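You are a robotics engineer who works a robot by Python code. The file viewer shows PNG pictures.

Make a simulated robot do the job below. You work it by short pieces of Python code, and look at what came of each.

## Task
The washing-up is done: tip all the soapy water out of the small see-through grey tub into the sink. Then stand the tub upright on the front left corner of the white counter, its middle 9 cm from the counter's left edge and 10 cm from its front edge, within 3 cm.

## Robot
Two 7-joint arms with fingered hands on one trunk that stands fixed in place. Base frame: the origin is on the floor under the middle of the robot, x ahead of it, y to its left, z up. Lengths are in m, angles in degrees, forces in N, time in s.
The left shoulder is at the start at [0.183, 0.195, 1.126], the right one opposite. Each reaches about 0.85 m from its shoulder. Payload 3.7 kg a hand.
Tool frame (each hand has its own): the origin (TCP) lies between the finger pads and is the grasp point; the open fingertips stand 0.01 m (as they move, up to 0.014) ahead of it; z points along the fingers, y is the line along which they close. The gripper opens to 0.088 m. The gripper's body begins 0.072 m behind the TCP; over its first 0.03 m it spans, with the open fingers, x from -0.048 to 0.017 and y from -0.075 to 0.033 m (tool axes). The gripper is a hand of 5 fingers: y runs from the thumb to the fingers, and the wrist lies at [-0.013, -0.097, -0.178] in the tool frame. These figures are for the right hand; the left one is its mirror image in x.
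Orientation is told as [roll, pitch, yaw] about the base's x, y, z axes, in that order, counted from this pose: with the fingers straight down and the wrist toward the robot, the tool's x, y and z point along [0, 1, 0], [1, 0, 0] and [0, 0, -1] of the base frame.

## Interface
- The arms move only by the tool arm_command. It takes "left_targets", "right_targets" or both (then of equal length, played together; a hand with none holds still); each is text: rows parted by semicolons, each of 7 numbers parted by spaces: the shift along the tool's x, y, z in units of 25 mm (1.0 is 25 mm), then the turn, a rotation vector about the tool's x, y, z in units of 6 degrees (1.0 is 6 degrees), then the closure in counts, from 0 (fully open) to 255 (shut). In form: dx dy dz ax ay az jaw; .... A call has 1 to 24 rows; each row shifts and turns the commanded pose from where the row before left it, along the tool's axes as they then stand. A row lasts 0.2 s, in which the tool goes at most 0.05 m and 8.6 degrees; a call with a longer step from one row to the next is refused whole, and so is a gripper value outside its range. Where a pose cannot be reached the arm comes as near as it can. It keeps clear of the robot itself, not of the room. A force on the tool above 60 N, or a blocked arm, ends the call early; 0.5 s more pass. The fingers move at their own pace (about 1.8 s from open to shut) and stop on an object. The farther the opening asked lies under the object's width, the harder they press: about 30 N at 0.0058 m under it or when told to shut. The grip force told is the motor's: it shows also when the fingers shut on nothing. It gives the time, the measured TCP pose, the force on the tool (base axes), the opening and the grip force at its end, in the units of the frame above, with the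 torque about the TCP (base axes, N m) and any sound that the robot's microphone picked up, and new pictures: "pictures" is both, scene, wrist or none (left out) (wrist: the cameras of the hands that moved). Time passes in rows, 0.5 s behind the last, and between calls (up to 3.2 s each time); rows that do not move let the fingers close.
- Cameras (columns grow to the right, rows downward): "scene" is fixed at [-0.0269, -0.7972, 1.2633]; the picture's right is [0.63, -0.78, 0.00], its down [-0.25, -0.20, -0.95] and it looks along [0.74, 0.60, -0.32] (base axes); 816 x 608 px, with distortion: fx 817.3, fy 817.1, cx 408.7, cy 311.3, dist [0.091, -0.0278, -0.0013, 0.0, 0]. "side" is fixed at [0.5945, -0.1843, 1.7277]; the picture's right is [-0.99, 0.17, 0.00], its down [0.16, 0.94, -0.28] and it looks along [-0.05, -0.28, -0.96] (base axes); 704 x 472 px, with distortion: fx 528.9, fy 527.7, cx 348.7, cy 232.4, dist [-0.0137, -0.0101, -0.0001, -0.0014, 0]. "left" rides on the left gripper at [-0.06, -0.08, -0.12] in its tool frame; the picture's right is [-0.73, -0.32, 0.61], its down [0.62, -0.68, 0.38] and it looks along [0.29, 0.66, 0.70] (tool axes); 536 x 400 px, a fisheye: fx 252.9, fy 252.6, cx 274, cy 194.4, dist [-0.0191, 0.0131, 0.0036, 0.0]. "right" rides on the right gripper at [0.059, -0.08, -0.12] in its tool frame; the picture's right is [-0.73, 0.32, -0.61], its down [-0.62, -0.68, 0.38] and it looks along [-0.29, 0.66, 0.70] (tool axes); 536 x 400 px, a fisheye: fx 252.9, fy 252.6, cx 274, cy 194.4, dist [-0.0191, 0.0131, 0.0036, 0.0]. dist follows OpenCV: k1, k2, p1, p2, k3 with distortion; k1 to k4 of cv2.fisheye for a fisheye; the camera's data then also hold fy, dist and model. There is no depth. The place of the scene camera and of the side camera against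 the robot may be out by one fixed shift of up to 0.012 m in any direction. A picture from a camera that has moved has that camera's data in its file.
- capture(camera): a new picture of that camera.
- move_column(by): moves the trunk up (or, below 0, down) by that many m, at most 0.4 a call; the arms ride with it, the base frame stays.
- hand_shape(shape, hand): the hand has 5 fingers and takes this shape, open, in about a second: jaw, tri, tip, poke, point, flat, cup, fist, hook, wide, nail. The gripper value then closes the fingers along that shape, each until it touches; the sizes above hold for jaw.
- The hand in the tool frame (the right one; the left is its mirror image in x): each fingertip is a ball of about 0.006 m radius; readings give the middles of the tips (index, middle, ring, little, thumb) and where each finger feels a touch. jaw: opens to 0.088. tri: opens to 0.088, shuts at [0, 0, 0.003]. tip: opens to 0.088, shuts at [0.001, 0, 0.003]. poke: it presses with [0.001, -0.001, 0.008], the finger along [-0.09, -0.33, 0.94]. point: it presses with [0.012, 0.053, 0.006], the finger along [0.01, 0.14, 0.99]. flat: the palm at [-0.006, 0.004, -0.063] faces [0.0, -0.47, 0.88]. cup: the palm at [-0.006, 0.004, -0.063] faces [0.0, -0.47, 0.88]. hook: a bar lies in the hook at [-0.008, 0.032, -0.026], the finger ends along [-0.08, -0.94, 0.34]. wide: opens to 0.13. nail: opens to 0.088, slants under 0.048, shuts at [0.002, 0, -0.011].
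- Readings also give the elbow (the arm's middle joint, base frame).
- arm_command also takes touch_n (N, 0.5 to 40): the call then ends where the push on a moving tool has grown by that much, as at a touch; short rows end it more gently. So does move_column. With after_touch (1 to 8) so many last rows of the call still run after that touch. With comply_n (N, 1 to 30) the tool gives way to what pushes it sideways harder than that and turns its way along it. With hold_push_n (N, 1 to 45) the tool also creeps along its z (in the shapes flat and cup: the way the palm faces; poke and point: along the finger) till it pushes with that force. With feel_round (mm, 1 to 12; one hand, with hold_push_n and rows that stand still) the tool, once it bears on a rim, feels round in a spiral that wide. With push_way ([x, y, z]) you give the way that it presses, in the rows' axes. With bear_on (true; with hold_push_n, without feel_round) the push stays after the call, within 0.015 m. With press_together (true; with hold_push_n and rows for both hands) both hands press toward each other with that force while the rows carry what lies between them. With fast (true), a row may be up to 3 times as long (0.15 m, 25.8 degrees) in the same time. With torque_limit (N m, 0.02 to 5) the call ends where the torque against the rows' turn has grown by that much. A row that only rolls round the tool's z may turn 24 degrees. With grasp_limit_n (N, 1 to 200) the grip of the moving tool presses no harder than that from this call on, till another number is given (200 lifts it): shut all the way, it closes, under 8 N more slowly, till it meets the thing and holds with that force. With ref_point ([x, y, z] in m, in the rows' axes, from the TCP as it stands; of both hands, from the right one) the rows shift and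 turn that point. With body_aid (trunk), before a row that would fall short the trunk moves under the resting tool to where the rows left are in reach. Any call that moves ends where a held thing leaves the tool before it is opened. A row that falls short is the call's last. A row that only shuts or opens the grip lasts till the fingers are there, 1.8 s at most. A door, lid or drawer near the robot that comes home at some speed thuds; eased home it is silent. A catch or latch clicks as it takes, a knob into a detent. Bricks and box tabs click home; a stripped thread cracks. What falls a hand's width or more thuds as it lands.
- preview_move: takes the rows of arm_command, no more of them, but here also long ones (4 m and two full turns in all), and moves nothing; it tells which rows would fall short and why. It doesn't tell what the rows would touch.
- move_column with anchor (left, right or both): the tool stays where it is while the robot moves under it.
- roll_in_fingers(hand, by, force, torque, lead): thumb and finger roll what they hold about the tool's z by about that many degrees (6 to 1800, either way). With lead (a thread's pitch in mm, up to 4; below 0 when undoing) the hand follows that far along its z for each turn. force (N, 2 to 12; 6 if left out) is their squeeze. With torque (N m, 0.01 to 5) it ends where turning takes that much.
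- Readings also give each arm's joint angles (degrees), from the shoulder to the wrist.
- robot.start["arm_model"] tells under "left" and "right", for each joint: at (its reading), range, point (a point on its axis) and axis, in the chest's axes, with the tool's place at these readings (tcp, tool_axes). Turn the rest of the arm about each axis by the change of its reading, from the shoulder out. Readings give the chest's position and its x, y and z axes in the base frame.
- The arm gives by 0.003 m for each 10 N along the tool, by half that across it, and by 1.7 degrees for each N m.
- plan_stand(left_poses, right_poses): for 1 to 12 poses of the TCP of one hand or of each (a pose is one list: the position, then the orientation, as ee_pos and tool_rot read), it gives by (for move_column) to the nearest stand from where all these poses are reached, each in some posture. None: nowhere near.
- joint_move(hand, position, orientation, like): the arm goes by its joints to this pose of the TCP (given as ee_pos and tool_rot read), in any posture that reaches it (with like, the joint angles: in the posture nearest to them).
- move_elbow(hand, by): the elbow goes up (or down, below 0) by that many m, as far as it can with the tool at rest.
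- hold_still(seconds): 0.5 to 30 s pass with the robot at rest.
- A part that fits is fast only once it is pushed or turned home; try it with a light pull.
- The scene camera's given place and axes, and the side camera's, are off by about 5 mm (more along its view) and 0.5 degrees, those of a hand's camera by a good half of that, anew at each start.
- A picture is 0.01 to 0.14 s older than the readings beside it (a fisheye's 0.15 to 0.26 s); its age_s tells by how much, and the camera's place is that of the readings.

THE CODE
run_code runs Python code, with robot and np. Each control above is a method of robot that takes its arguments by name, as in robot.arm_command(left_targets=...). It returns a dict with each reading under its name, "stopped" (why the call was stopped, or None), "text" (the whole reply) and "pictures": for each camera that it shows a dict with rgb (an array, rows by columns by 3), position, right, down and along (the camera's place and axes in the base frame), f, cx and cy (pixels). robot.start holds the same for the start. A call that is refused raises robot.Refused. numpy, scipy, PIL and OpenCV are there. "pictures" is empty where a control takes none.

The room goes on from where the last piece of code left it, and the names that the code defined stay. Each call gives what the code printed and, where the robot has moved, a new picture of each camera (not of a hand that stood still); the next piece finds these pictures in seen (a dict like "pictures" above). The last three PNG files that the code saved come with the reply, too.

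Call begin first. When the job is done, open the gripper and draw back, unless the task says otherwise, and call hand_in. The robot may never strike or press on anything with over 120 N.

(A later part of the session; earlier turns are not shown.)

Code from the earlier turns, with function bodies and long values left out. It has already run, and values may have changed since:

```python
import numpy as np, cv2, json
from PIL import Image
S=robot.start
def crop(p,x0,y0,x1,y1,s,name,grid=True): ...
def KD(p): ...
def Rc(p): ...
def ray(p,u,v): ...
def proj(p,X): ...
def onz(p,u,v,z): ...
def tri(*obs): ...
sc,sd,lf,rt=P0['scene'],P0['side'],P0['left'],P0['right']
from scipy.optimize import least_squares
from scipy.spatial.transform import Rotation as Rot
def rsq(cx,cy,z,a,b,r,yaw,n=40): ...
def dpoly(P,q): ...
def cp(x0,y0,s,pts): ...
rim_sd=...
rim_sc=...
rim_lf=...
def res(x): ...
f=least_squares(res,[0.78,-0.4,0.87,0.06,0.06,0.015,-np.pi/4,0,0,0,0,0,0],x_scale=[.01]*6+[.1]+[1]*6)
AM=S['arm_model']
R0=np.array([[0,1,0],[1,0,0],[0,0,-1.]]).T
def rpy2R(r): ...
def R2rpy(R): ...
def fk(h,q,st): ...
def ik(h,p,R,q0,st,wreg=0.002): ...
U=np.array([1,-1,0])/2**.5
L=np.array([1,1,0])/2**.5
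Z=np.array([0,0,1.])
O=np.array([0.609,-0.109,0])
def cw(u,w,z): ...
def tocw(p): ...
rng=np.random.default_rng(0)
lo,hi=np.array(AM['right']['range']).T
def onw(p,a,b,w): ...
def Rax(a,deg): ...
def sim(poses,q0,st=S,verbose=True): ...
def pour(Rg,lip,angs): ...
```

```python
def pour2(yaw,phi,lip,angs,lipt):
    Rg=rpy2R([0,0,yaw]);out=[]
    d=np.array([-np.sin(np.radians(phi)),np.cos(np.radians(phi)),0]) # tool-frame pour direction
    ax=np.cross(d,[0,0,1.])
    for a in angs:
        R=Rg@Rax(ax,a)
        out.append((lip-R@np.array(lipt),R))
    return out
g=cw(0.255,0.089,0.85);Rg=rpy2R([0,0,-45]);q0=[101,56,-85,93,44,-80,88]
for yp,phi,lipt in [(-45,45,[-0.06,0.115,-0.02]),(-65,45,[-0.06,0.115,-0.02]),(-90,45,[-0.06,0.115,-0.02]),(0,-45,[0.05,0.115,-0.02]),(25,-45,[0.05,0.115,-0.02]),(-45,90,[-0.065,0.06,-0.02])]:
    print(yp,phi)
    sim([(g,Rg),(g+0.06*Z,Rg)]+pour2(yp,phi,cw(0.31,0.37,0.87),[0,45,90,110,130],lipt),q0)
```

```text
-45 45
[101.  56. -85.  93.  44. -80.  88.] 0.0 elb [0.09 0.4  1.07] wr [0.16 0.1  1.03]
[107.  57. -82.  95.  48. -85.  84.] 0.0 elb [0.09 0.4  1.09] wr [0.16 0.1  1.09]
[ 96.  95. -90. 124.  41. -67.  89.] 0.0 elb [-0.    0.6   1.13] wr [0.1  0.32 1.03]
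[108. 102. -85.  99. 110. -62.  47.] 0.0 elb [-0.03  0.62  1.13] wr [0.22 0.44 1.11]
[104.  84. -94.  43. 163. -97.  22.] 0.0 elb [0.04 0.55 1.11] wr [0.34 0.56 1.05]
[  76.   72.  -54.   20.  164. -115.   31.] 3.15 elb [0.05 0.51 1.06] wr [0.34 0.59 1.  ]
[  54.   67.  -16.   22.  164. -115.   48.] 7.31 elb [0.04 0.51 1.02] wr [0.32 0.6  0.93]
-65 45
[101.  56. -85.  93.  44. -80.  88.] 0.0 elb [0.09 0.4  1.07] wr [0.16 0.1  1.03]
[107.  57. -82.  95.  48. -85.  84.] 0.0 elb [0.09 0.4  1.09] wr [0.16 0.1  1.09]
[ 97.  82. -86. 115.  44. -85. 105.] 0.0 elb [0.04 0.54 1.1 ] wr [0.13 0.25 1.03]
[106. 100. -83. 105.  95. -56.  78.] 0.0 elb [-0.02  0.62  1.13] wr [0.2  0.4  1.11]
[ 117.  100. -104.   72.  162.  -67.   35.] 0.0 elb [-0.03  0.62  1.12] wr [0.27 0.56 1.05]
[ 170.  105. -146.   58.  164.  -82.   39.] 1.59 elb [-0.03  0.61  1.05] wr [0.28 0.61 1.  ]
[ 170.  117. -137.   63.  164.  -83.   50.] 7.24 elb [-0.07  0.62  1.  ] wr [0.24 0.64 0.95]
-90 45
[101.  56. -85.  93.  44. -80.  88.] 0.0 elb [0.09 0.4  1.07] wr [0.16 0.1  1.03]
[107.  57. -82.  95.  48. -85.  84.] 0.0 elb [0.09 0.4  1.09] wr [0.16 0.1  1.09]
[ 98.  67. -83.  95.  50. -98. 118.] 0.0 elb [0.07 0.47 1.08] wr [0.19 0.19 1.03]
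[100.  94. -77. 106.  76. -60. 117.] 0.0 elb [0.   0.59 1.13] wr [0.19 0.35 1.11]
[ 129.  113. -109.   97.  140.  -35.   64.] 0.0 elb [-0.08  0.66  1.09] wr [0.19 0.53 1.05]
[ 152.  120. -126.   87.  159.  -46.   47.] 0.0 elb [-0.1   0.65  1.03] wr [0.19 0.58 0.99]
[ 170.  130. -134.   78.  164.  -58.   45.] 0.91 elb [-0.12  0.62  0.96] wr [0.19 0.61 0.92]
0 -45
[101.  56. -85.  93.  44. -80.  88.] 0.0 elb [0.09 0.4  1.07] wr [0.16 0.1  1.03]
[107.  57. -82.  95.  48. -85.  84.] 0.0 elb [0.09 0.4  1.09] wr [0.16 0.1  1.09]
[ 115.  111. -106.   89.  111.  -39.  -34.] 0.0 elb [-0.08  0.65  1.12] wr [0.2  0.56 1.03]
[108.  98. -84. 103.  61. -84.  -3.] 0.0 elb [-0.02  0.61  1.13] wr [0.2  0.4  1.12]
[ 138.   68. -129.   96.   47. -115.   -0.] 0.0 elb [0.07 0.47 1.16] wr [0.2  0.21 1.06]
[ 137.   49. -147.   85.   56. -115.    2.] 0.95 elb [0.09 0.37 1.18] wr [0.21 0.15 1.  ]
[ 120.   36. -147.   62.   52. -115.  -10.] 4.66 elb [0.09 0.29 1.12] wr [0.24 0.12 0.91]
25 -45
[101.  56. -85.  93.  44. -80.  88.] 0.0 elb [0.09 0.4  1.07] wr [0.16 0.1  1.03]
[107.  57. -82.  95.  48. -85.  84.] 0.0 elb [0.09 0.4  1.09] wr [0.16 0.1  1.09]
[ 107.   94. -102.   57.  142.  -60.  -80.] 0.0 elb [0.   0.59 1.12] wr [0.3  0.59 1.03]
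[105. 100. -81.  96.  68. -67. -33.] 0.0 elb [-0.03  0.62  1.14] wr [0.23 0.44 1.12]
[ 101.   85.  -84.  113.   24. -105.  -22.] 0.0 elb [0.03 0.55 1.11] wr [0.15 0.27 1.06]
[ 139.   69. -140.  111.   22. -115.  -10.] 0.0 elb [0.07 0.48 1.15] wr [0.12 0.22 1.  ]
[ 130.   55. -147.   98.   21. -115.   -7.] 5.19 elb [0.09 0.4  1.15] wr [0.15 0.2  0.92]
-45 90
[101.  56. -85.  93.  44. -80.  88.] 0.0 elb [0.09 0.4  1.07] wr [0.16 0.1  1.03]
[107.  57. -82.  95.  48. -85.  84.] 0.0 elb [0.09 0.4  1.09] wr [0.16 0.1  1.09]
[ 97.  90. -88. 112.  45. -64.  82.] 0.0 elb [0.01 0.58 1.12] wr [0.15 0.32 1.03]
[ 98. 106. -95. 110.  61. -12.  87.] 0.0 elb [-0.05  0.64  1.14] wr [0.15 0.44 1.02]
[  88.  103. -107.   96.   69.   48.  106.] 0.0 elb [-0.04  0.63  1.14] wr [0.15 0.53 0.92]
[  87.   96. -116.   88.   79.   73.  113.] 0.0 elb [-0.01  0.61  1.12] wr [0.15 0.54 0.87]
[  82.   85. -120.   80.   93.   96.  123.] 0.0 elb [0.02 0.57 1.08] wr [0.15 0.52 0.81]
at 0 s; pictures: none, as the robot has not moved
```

```python
q0=[105,56,-91,93,-135,78,-90]
for yp,phi,lipt in [(-65,45,[-0.06,0.115,-0.02]),(-80,45,[-0.06,0.115,-0.02]),(-95,45,[-0.06,0.115,-0.02])]:
    print(yp,phi)
    sim([(g,Rg),(g+0.06*Z,Rg)]+pour2(yp,phi,cw(0.31,0.34,0.88),[0,45,90,110,130],lipt),q0)
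ST=dict(S)
def upd(r):
    global ST
    ST={**ST,**{k:v for k,v in r.items() if k!='pictures'}}
    return r
def pose(h='right'): return np.array(ST[h+'_ee_pos'],float),rpy2R(ST[h+'_tool_rot'])
def rows_for(poses,jaw,start=None,h='right',step=0.03,rstep=6):
    p,R=start if start is not None else pose(h);rows=[]
    for (p1,R1) in poses:
        rv=Rot.from_matrix(R.T@R1).as_rotvec()
        n=int(max(1,np.ceil(np.linalg.norm(p1-p)/step-1e-6),np.ceil(np.degrees(np.linalg.norm(rv))/rstep-1e-6)))
        d=(p1-p)/n
        for i in range(n):
            rows.append(list(R.T@d/0.025)+list(np.degrees(rv)/n/6)+[jaw])
            R=R@Rot.from_rotvec(rv/n).as_matrix()
        p=p1
    return rows
def txt(rows): return '; '.join(' '.join('%.4f'%x for x in r[:6])+' %d'%r[6] for r in rows)
def show(r,h='right'):
    print('t',r.get('time'),'stopped',r['stopped'],'pos',r[h+'_ee_pos'],'cw',tocw(r[h+'_ee_pos']),'rot',r[h+'_tool_rot'],'F',r[h+'_contact_force'],'T',r[h+'_ft_torque'],'gap',r[h+'_finger_gap'],'gf',r[h+'_grasp_force'],'q',r[h+'_joint angles'],'elb',tocw(r[h+'_elbow']))
hover=cw(0.25,0.089,0.97)
rows=rows_for([(cw(0.16,0.2,1.08),rpy2R([0,0,-30])),(hover,rpy2R([0,0,-46]))],0)
print(len(rows));print(robot.preview_move(right_targets=txt(rows))['text'])
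print('left hand',tocw(S['left_ee_pos']))
```

```text
-65 45
[ 105.   56.  -91.   93. -135.   78.  -90.] 0.0 elb [0.09 0.4  1.08] wr [0.16 0.1  1.03]
[ 111.   57.  -88.   95. -130.   84.  -94.] 0.0 elb [0.09 0.4  1.1 ] wr [0.16 0.1  1.09]
[ 104.   77.  -91.  113. -134.   88.  -74.] 0.0 elb [0.06 0.52 1.1 ] wr [0.13 0.22 1.04]
[111.  96. -86. 105. -88.  59. -96.] 0.0 elb [-0.01  0.6   1.13] wr [0.2  0.37 1.12]
[ 120.   99. -103.   76.  -21.   64. -141.] 0.0 elb [-0.02  0.61  1.12] wr [0.27 0.53 1.06]
[ 116.   92. -117.   57.   12.   80. -154.] 0.0 elb [0.01 0.59 1.11] wr [0.29 0.58 1.  ]
[  90.   76. -122.   32.   54.  106. -154.] 0.0 elb [0.05 0.53 1.06] wr [0.31 0.61 0.92]
-80 45
[ 105.   56.  -91.   93. -135.   78.  -90.] 0.0 elb [0.09 0.4  1.08] wr [0.16 0.1  1.03]
[ 111.   57.  -88.   95. -130.   84.  -94.] 0.0 elb [0.09 0.4  1.1 ] wr [0.16 0.1  1.09]
[ 104.   69.  -90.  102. -130.   96.  -65.] 0.0 elb [0.07 0.47 1.09] wr [0.16 0.18 1.04]
[108.  93. -82. 106. -99.  60. -74.] 0.0 elb [0.01 0.59 1.13] wr [0.19 0.34 1.12]
[ 127.  107. -107.   91.  -32.   44. -125.] 0.0 elb [-0.06  0.64  1.1 ] wr [0.22 0.52 1.06]
[ 143.  109. -127.   80.   -6.   55. -143.] 0.0 elb [-0.06  0.64  1.07] wr [0.23 0.57 1.  ]
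[ 135.   97. -147.   66.   40.   77. -165.] 0.0 elb [-0.02  0.61  1.09] wr [0.24 0.6  0.92]
-95 45
[ 105.   56.  -91.   93. -135.   78.  -90.] 0.0 elb [0.09 0.4  1.08] wr [0.16 0.1  1.03]
[ 111.   57.  -88.   95. -130.   84.  -94.] 0.0 elb [0.09 0.4  1.1 ] wr [0.16 0.1  1.09]
[ 105.   61.  -88.   87. -127.  101.  -59.] 0.0 elb [0.09 0.43 1.09] wr [0.21 0.15 1.04]
[ 105.   88.  -79.  105. -109.   65.  -54.] 0.0 elb [0.02 0.57 1.12] wr [0.2  0.31 1.12]
[ 127.  111. -107.  104.  -54.   26.  -98.] 0.0 elb [-0.08  0.65  1.1 ] wr [0.18 0.49 1.06]
[ 156.  123. -127.   97.  -33.   35. -121.] 0.0 elb [-0.11  0.65  1.01] wr [0.18 0.54 1.  ]
[ 170.  132. -136.   87.  -15.   46. -137.] 0.0 elb [-0.13  0.62  0.95] wr [0.17 0.57 0.92]
14
every row is in reach
right fingertips at the last pose, as now bent (base frame): [[0.761, -0.383, 0.967], [0.752, -0.393, 0.966], [0.742, -0.403, 0.969], [0.731, -0.41, 0.985], [0.689, -0.315, 0.968]]
left hand [-0.1069  0.0574  1.1313]
at 0 s; pictures: scene, side
```

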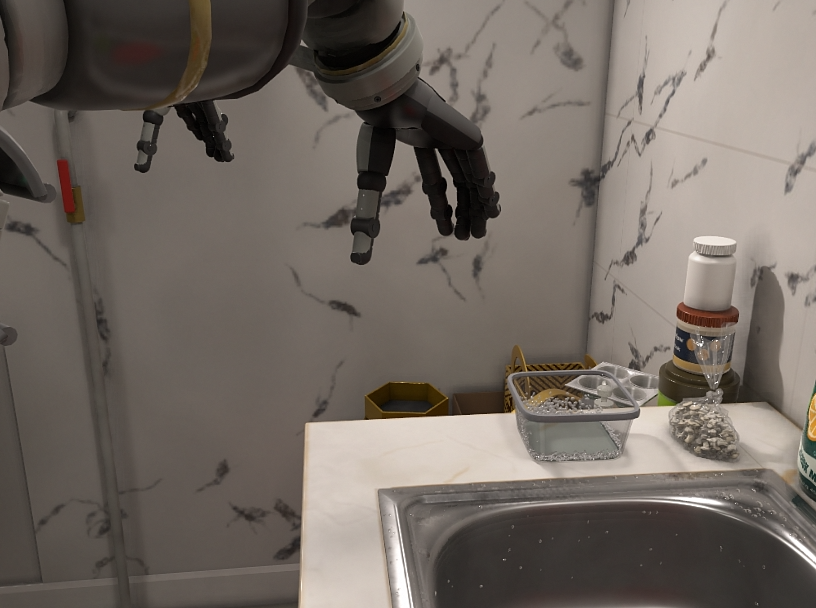

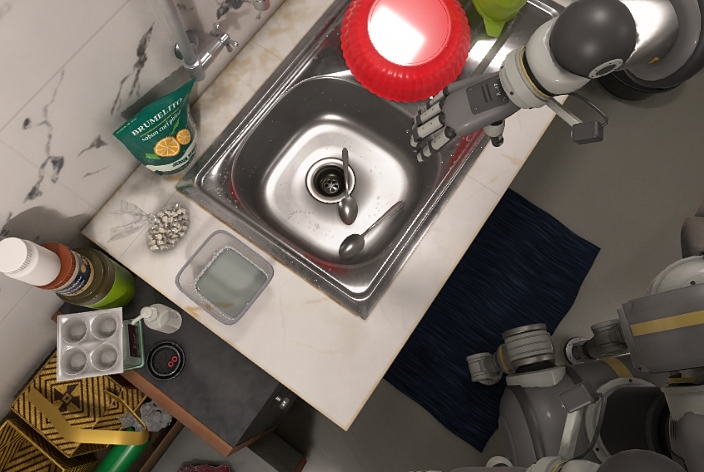

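```python
print('wall base',tocw(onz(lf,290,290,0)),tocw(onz(lf,258,390,0)),tocw(onz(rt,60,104,0)))
print('valve',tocw(tri((sc,77,205),(lf,150,330))[0]) )
print('basket',tocw(tri((sc,406,395),(lf,272,185),(rt,143,50))[0]))
print('left elbow',tocw(S['left_elbow']))
pl,Rl=pose('left')
rows=rows_for([(np.array([0.44,0.10,1.15]),rpy2R([0,0,0]))],0,h='left')
print(robot.preview_move(left_targets=txt(rows))['text'], tocw([0.44,0.10,1.15]))
```

```text
wall base [-0.2472 -0.699   0.    ] [-0.9463 -0.6898  0.    ] [-0.2242 -0.6919  0.    ]
valve [-0.3066 -0.2444  1.0367]
basket [ 0.1691 -0.5081  0.5922]
left elbow [-0.3282 -0.1536  1.2627]
left hand would fall short: row 2, 3, 4, 5, 6, 7 (row 2: the arm would meet the robot's body; short by 0.018 m and 0.0 degrees; the last pose is in reach with the trunk moved by 0.1 m; with body_aid the robot looks for a place from which the rows are in reach)
left fingertips at the last pose, as now bent (base frame): [[0.489, 0.095, 1.149], [0.49, 0.109, 1.148], [0.49, 0.123, 1.151], [0.488, 0.136, 1.167], [0.39, 0.1, 1.149]] [-0.2673 -0.0283  1.15  ]
at 0 s; pictures: scene, side
```

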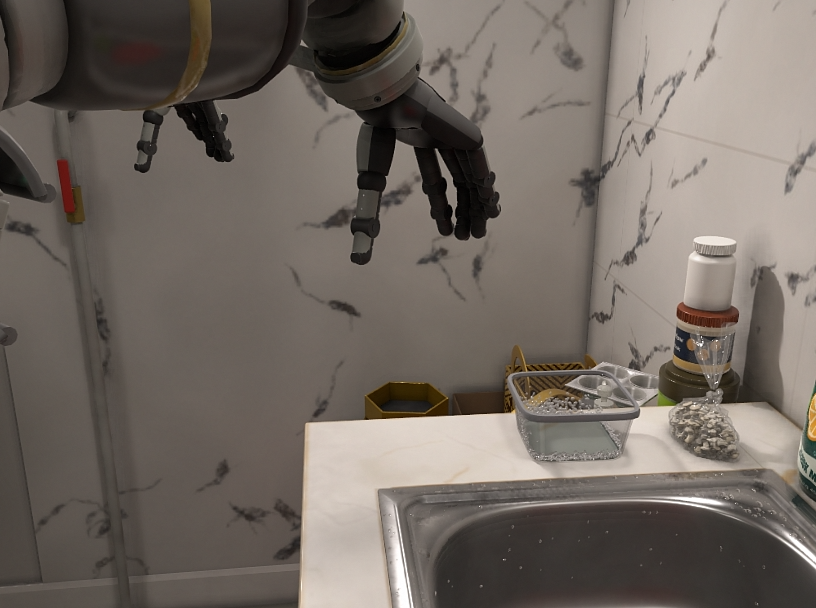

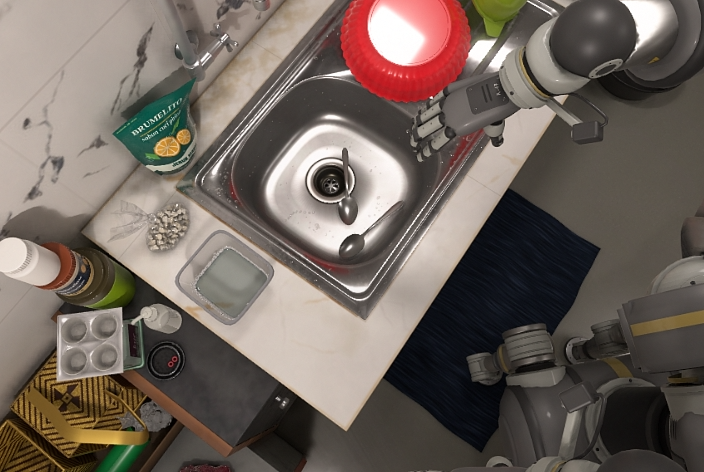

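```python
rows=rows_for([(np.array([0.56,0.0,1.10]),rpy2R([0,0,0])),(np.array([0.60,0.14,1.06]),rpy2R([0,0,0]))],0,h='left')
pv=robot.preview_move(left_targets=txt(rows))['text'];print(pv)
if 'every row is in reach' in pv:
    r=upd(robot.arm_command(left_targets=txt(rows)));show(r,'left')
```

```text
every row is in reach
left fingertips at the last pose, as now bent (base frame): [[0.649, 0.134, 1.058], [0.65, 0.148, 1.057], [0.65, 0.162, 1.06], [0.648, 0.175, 1.076], [0.55, 0.14, 1.059]]
t 2.5 stopped None pos [0.599, 0.1393, 1.0598] cw [-0.1826 -0.1685  1.0598] rot [0.0, 0.0, 0.0] F [1.1, 0.4, 0.5] T [-0.01, -0.01, 0.01] gap 0.0877 gf 0.1 q [132.4, 52.3, -85.3, 126.8, -107.9, 87.9, -105.7] elb [-0.5359 -0.2425  1.19  ]
at 3 s; pictures: scene, left, side
```

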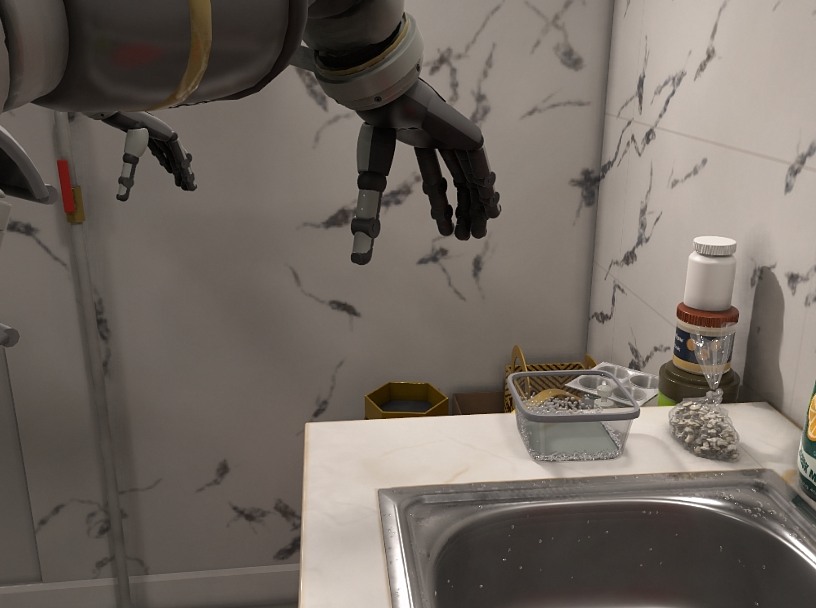

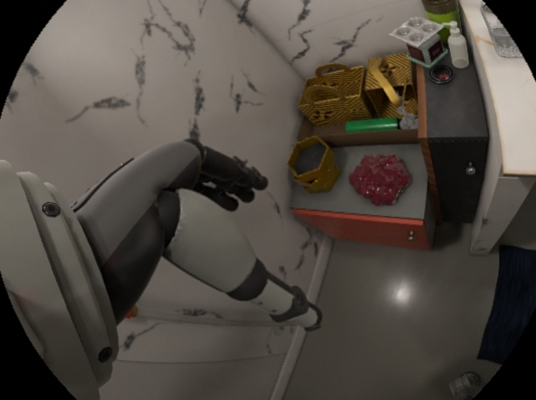

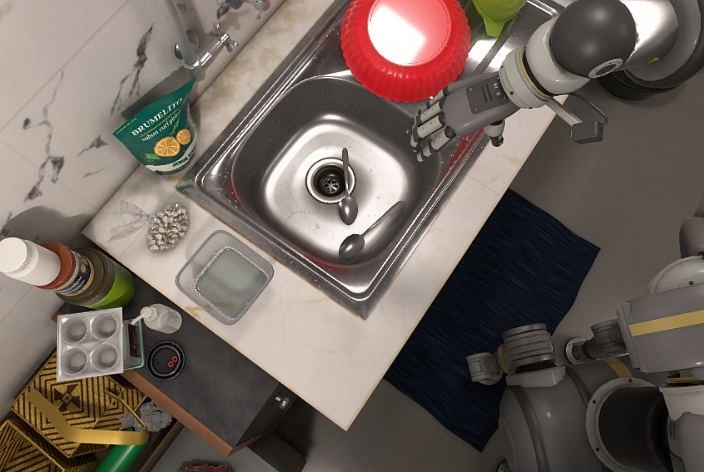

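```python
def go(poses,jaw,h='right',step=0.03,rstep=6,check=True,**kw):
    rows=rows_for(poses,jaw,h=h,step=step,rstep=rstep)
    assert len(rows)<=24,len(rows)
    if check:
        pv=robot.preview_move(**{h+'_targets':txt(rows)})['text']
        if 'every row is in reach' not in pv: print(pv); return None
    r=upd(robot.arm_command(**{h+'_targets':txt(rows)},**kw));show(r,h);return r
def grip(j,h='right',**kw):
    r=upd(robot.arm_command(**{h+'_targets':'0 0 0 0 0 0 %d'%j},**kw));show(r,h);print(r[h+'_fingertips']);return r
def cap(c):
    r=robot.capture(camera=c)
    return r['pictures'][c]
r=go([(cw(0.16,0.2,1.08),rpy2R([0,0,-30])),(hover,rpy2R([0,0,-46]))],0)
P1={c:cap(c) for c in ('right','scene','side')}
r=grip(255)
P2={c:cap(c) for c in ('right','scene','side')}
crop(P1['scene'],380,120,680,480,3,'a.png')
crop(P2['scene'],380,120,680,480,3,'b.png')
crop(P1['right'],150,120,400,400,3,'c.png')
```

```text
t 6.6 stopped None pos [0.7209, -0.3527, 0.9718] cw [0.2514 0.0932 0.9718] rot [-0.3, -0.3, -46.1] F [0.9, -0.3, 0.1] T [-0.01, 0.0, -0.01] gap 0.0878 gf 0.1 q [-22.2, 136.3, 32.7, 96.3, -103.6, 62.1, -83.0] elb [0.0608 0.3712 1.2699]
t 10.9 stopped None pos [0.7219, -0.3521, 0.9664] cw [0.2517 0.0921 0.9664] rot [-0.3, -0.3, -46.1] F [-0.7, 0.2, 0.0] T [-0.02, -0.02, 0.01] gap 0.0 gf 30.0 q [-22.7, 136.5, 32.7, 96.0, -103.7, 61.8, -82.9] elb [0.0609 0.3662 1.27  ]
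[[0.0047, -0.0025, 0.0017], [-0.0099, -0.0027, 0.0013], [-0.0226, 0.0029, -0.0002], [-0.0357, 0.005, -0.0093], [-0.0018, 0.01, -0.0043]]
at 11 s; pictures: scene, right, side, a.png, b.png, c.png
```

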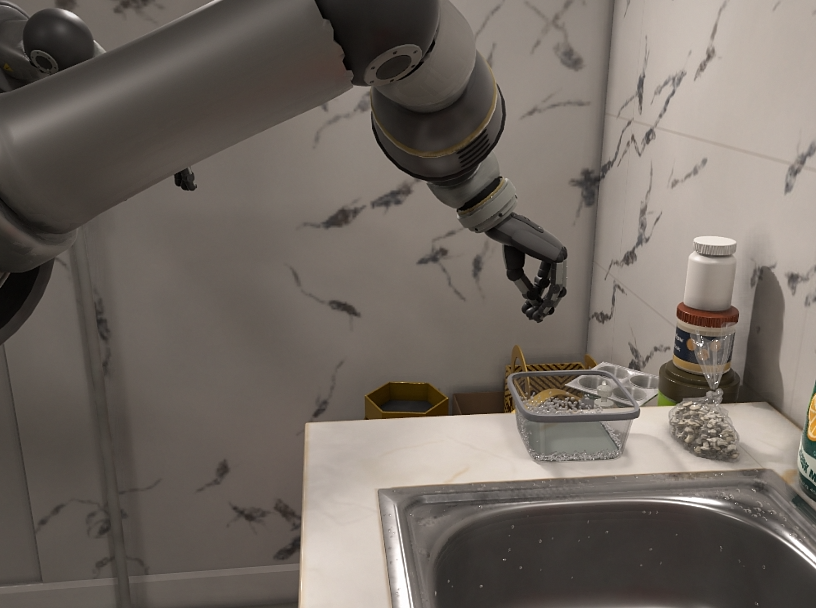

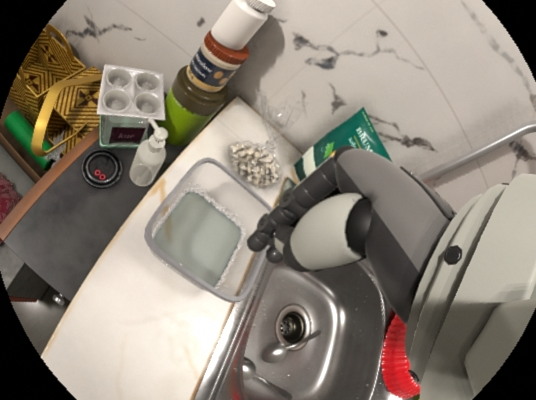

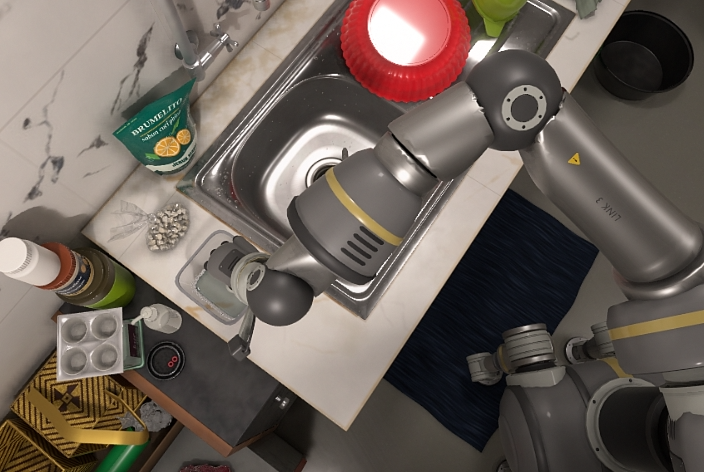

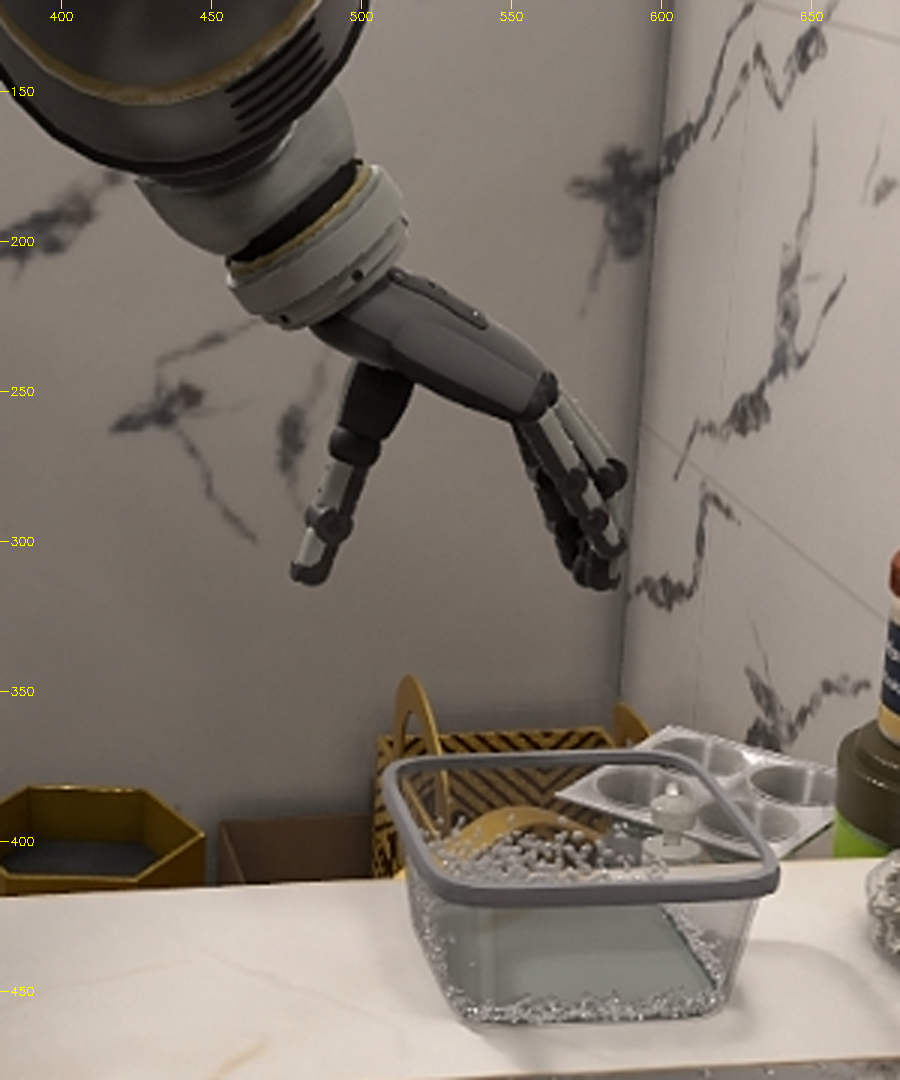

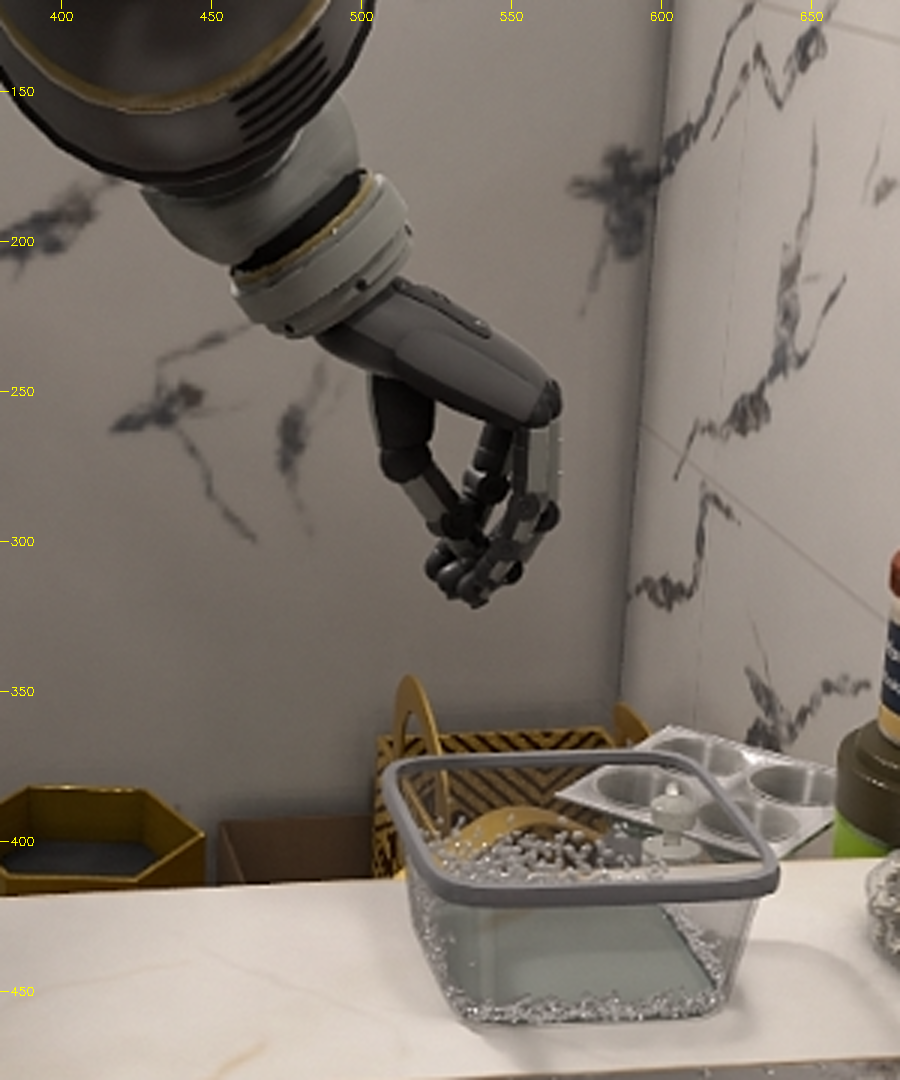

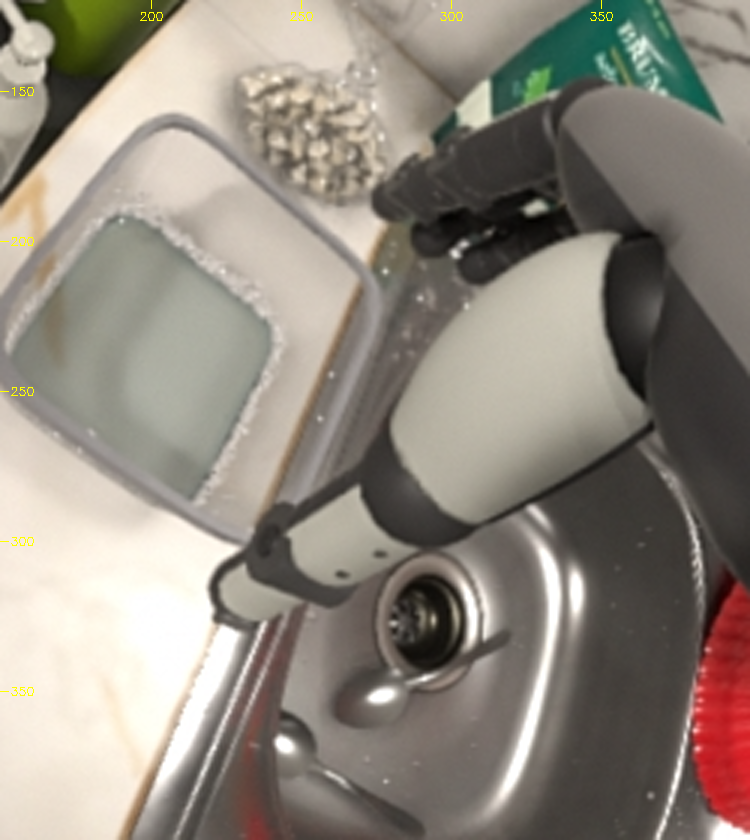

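```python
r=grip(90)
P3={c:cap(c) for c in ('right','scene','side')}
def overlay(p,Ms,off=(0,0)):
    return [proj(p,M)+off for M in Ms]
def cropov(p,x0,y0,x1,y1,s,name,Ms,col=(255,0,0)):
    crop(p,x0,y0,x1,y1,s,name)
    im=np.array(Image.open(name))
    for M in Ms:
        for q in proj(p,M):
            cv2.circle(im,(int((q[0]-x0+.5)*s),int((q[1]-y0+.5)*s)),1 if len(M)>10 else 4,col,-1)
    Image.fromarray(im).save(name)
tubx=f.x[:7].copy()
p,R=pose();tips=p+np.array(ST['right_fingertips'])@R.T
cropov(P3['right'],130,140,300,320,6,'a.png',[rsq(*tubx),tips])
cropov(P3['scene'],470,250,660,480,4,'b.png',[rsq(*tubx),tips])
print(ST['chest position'],ST['trunk travel left (down, up)'])
```

```text
t 12.1 stopped None pos [0.7221, -0.3521, 0.9663] cw [0.2519 0.0919 0.9663] rot [-0.3, -0.3, -46.1] F [0.2, 0.7, -0.5] T [-0.08, -0.05, 0.02] gap 0.0592 gf 0.1 q [-22.8, 136.5, 32.7, 95.9, -103.7, 61.8, -82.9] elb [0.0609 0.3662 1.27  ]
[[0.0047, 0.034, 0.0035], [-0.0099, 0.034, 0.004], [-0.0235, 0.034, 0.0004], [-0.0358, 0.0348, -0.0096], [0.0003, -0.0343, 0.0031]]
[0.1659, 0.0001, 1.133] [-0.15, 0.265]
at 12 s; pictures: scene, right, side, a.png, b.png
```

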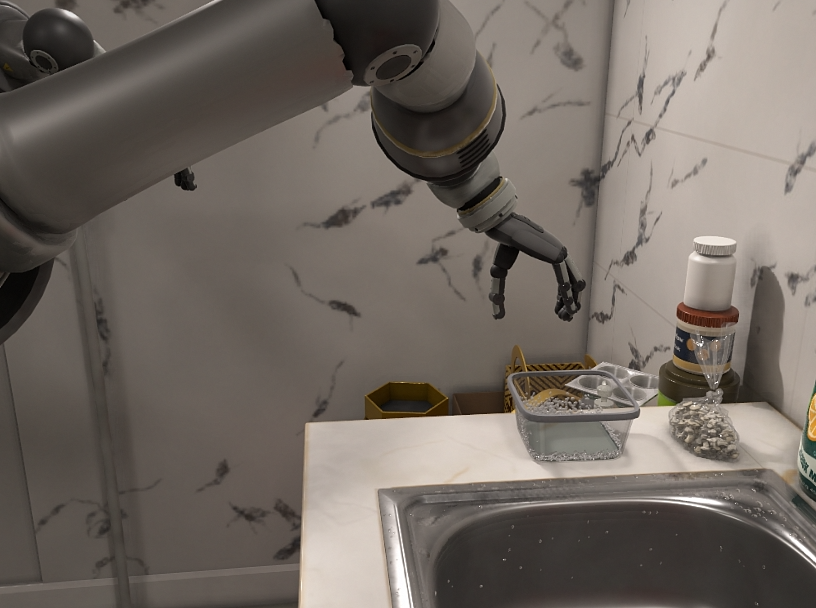

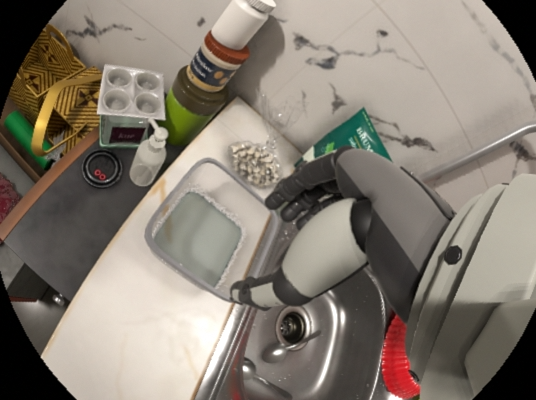

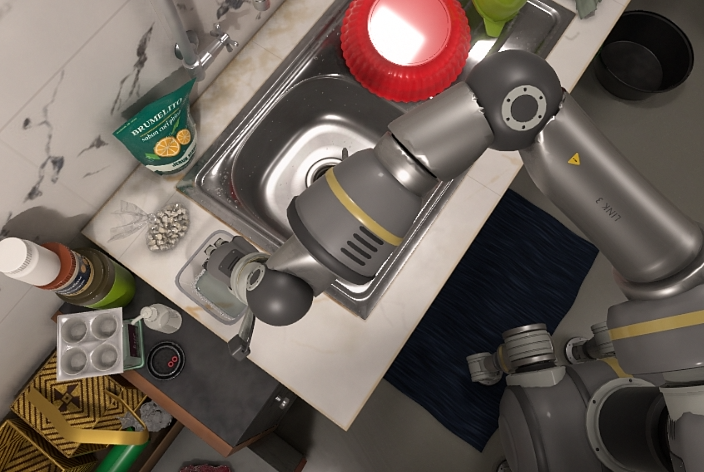

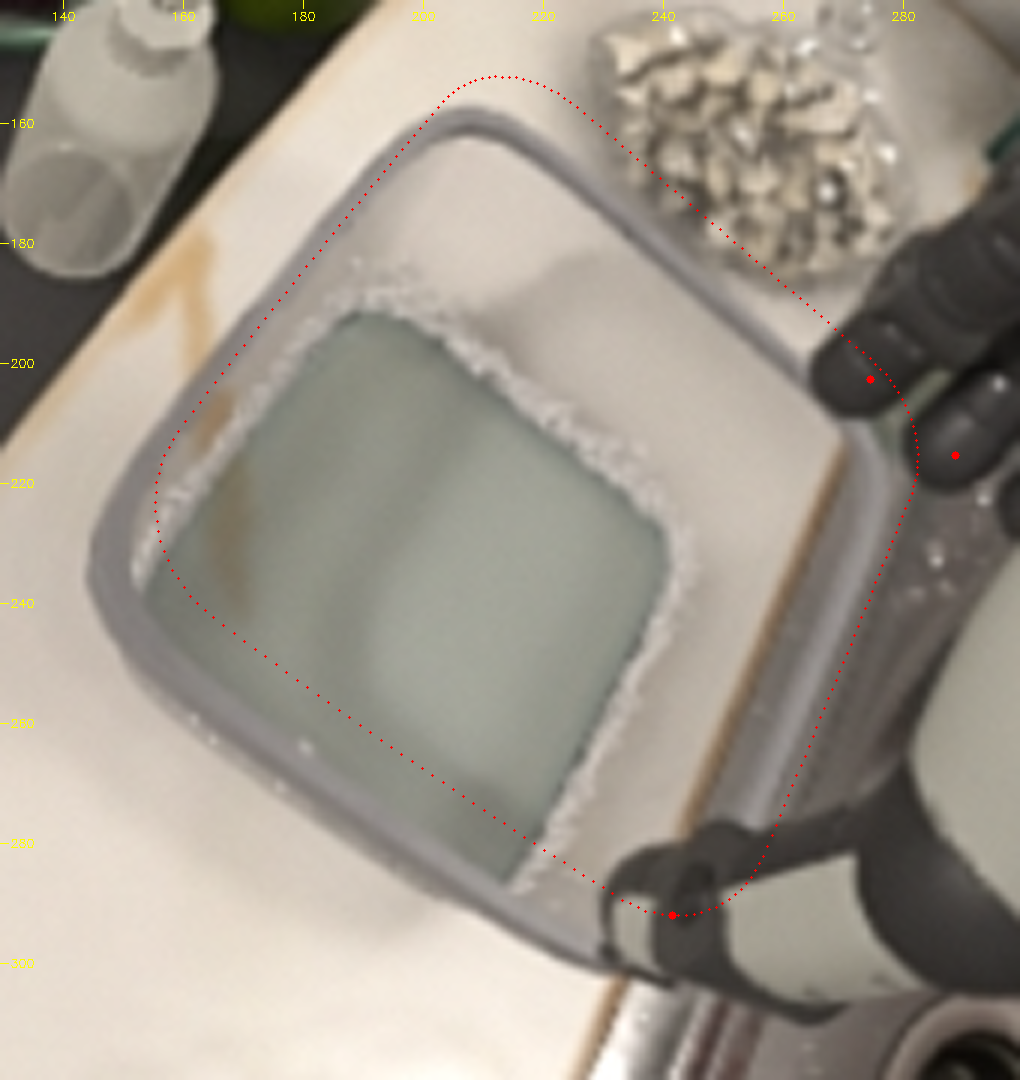

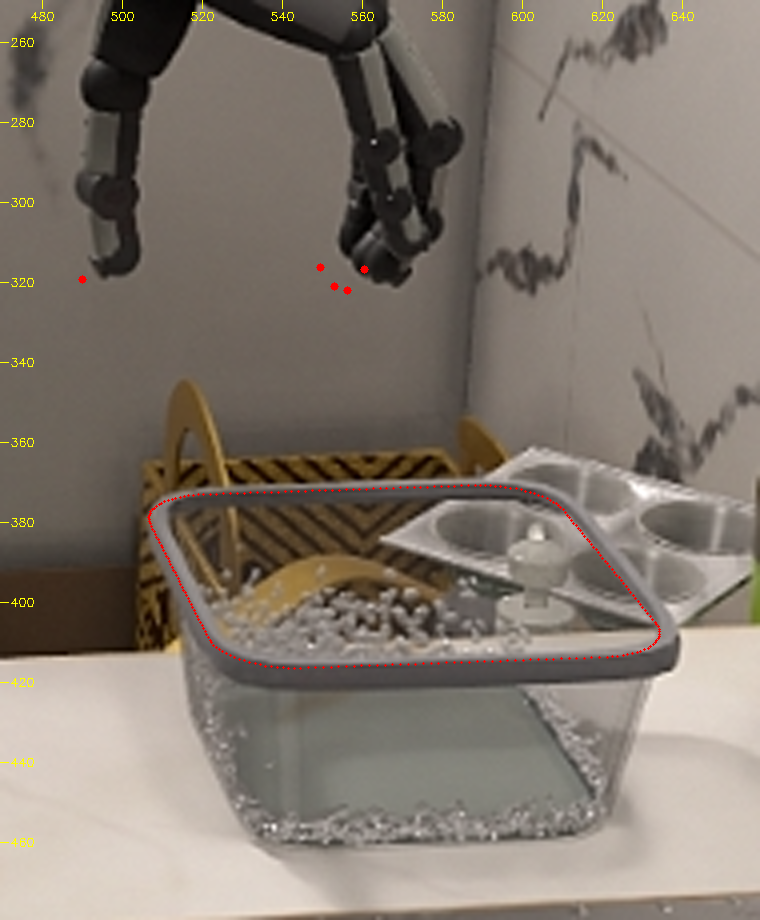

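```python
rim_rt=cp(130,140,6,[(468,118),(410,160),(330,245),(240,350),(160,450),(112,540),(115,600),(170,670),(270,755),(400,845),(520,920),(590,955),(540,150),(620,215),(720,305),(800,380),(875,465),(865,540),(820,660),(775,780)])
obsl=[(sd,rim_sd,(0,0),0.1),(sc,rim_sc,(8.5,-5),0.5),(lf,rim_lf,(0,0),0.4),(P3['right'],rim_rt,(-1,0),1.0)]
def res(x):
    M=rsq(*x[:7]);r=[]
    for i,(p,pts,o0,w) in enumerate(obsl):
        off=x[7+2*i:9+2*i]
        P=proj(p,M)+off
        r+= [dpoly(P,np.array(q)) for q in pts]+list((off-o0)*w)
    return np.array(r)
f2=least_squares(res,np.r_[tubx,np.zeros(8)],x_scale=[.01]*6+[.1]+[1]*8)
print(f2.x.round(4),np.degrees(f2.x[6]),np.abs(f2.fun).mean(),tocw(f2.x[:3]))
tubx=f2.x[:7].copy()
for z in (0.79,0.795,0.80):
    print(z,[tocw(onz(P3['right'],*q,z)).tolist() for q in [(237,96),(130,214),(194.5,139.5),(43,356),(227,318),(268.5,215)]])
print('BL',tocw(tri((P3['right'],237,96),(lf,392.7,33.7))[0]),tri((P3['right'],237,96),(lf,392.7,33.7)))
cropov(P3['right'],130,140,300,320,6,'a.png',[rsq(*tubx),tips])
```

```text
[ 0.7604 -0.3867  0.864   0.0633  0.0598  0.0198 -0.8088 -5.3407 -5.8547
  9.7393 -5.0214 -0.9937 -1.6492 -1.2917  0.6436] -46.34209614012819 0.4227127800668991 [0.3035 0.0893 0.864 ]
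0.79 [[0.5971, 0.0006, 0.79], [0.2787, 0.0005, 0.79], [0.436, 0.0018, 0.79], [0.0828, 0.0034, 0.79], [0.2364, 0.1717, 0.79], [0.4127, 0.1675, 0.79]]
0.795 [[0.59, 0.0011, 0.795], [0.277, 0.001, 0.795], [0.4316, 0.0023, 0.795], [0.0844, 0.0038, 0.795], [0.2353, 0.1693, 0.795], [0.4087, 0.1652, 0.795]]
0.8 [[0.5829, 0.0016, 0.8], [0.2752, 0.0014, 0.8], [0.4272, 0.0028, 0.8], [0.0859, 0.0043, 0.8], [0.2343, 0.1669, 0.8], [0.4047, 0.1629, 0.8]]
BL [0.5724 0.0037 0.8113] (array([ 1.0111, -0.5164,  0.8113]), [0.0035, 0.0035])
at 12 s; pictures: a.png
```

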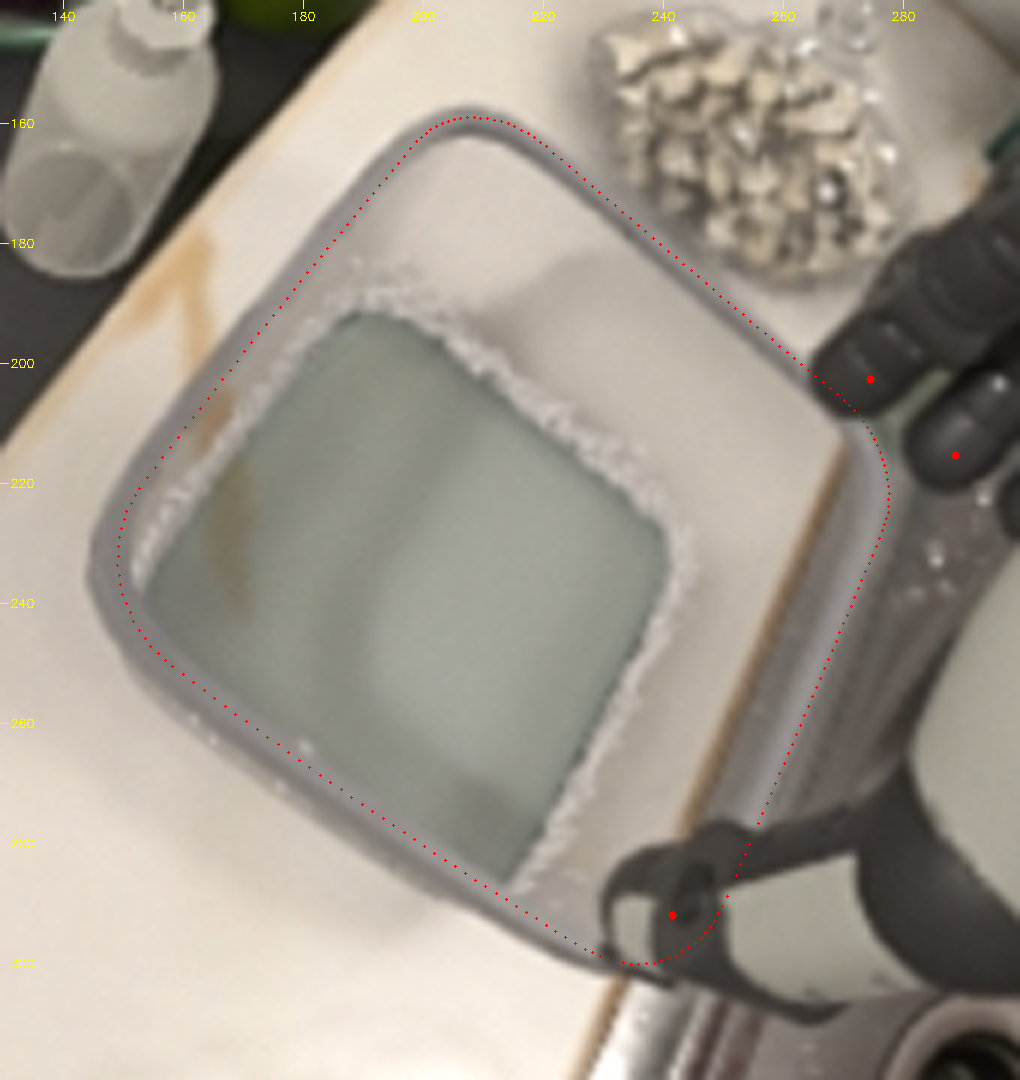

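```python
Rg=rpy2R([0,0,-46.3])@Rax([1,0,0],-7)
gp=cw(0.245,0.083,0.846)
r=go([(gp-Rg[:,2]*0.045,Rg)],110,step=0.012)
r=upd(robot.hold_still(seconds=1.0));show(r)
P4={c:cap(c) for c in ('right','scene')}
p,R=pose();tips=p+np.array(ST['right_fingertips'])@R.T
cropov(P4['right'],110,120,370,380,4,'a.png',[rsq(*tubx),tips])
cropov(P4['scene'],470,290,660,480,5,'b.png',[])
```

```text
t 14.0 stopped None pos [0.7228, -0.3338, 0.8932] cw [0.2394 0.0785 0.8932] rot [0.4, -6.6, -46.2] F [0.3, 0.2, 0.5] T [0.02, -0.01, 0.01] gap 0.049 gf 0.0 q [-35.9, 136.1, 37.8, 100.0, -123.0, 64.8, -66.0] elb [0.0782 0.3499 1.2205]
t 15.0 stopped None pos [0.7227, -0.3338, 0.8936] cw [0.2394 0.0786 0.8936] rot [0.4, -6.6, -46.2] F [0.2, 0.3, -1.1] T [-0.04, -0.01, 0.04] gap 0.049 gf 0.1 q [-35.9, 136.2, 37.8, 100.0, -122.9, 64.8, -66.0] elb [0.0782 0.3499 1.2205]
at 15 s; pictures: scene, right, side, a.png, b.png
```

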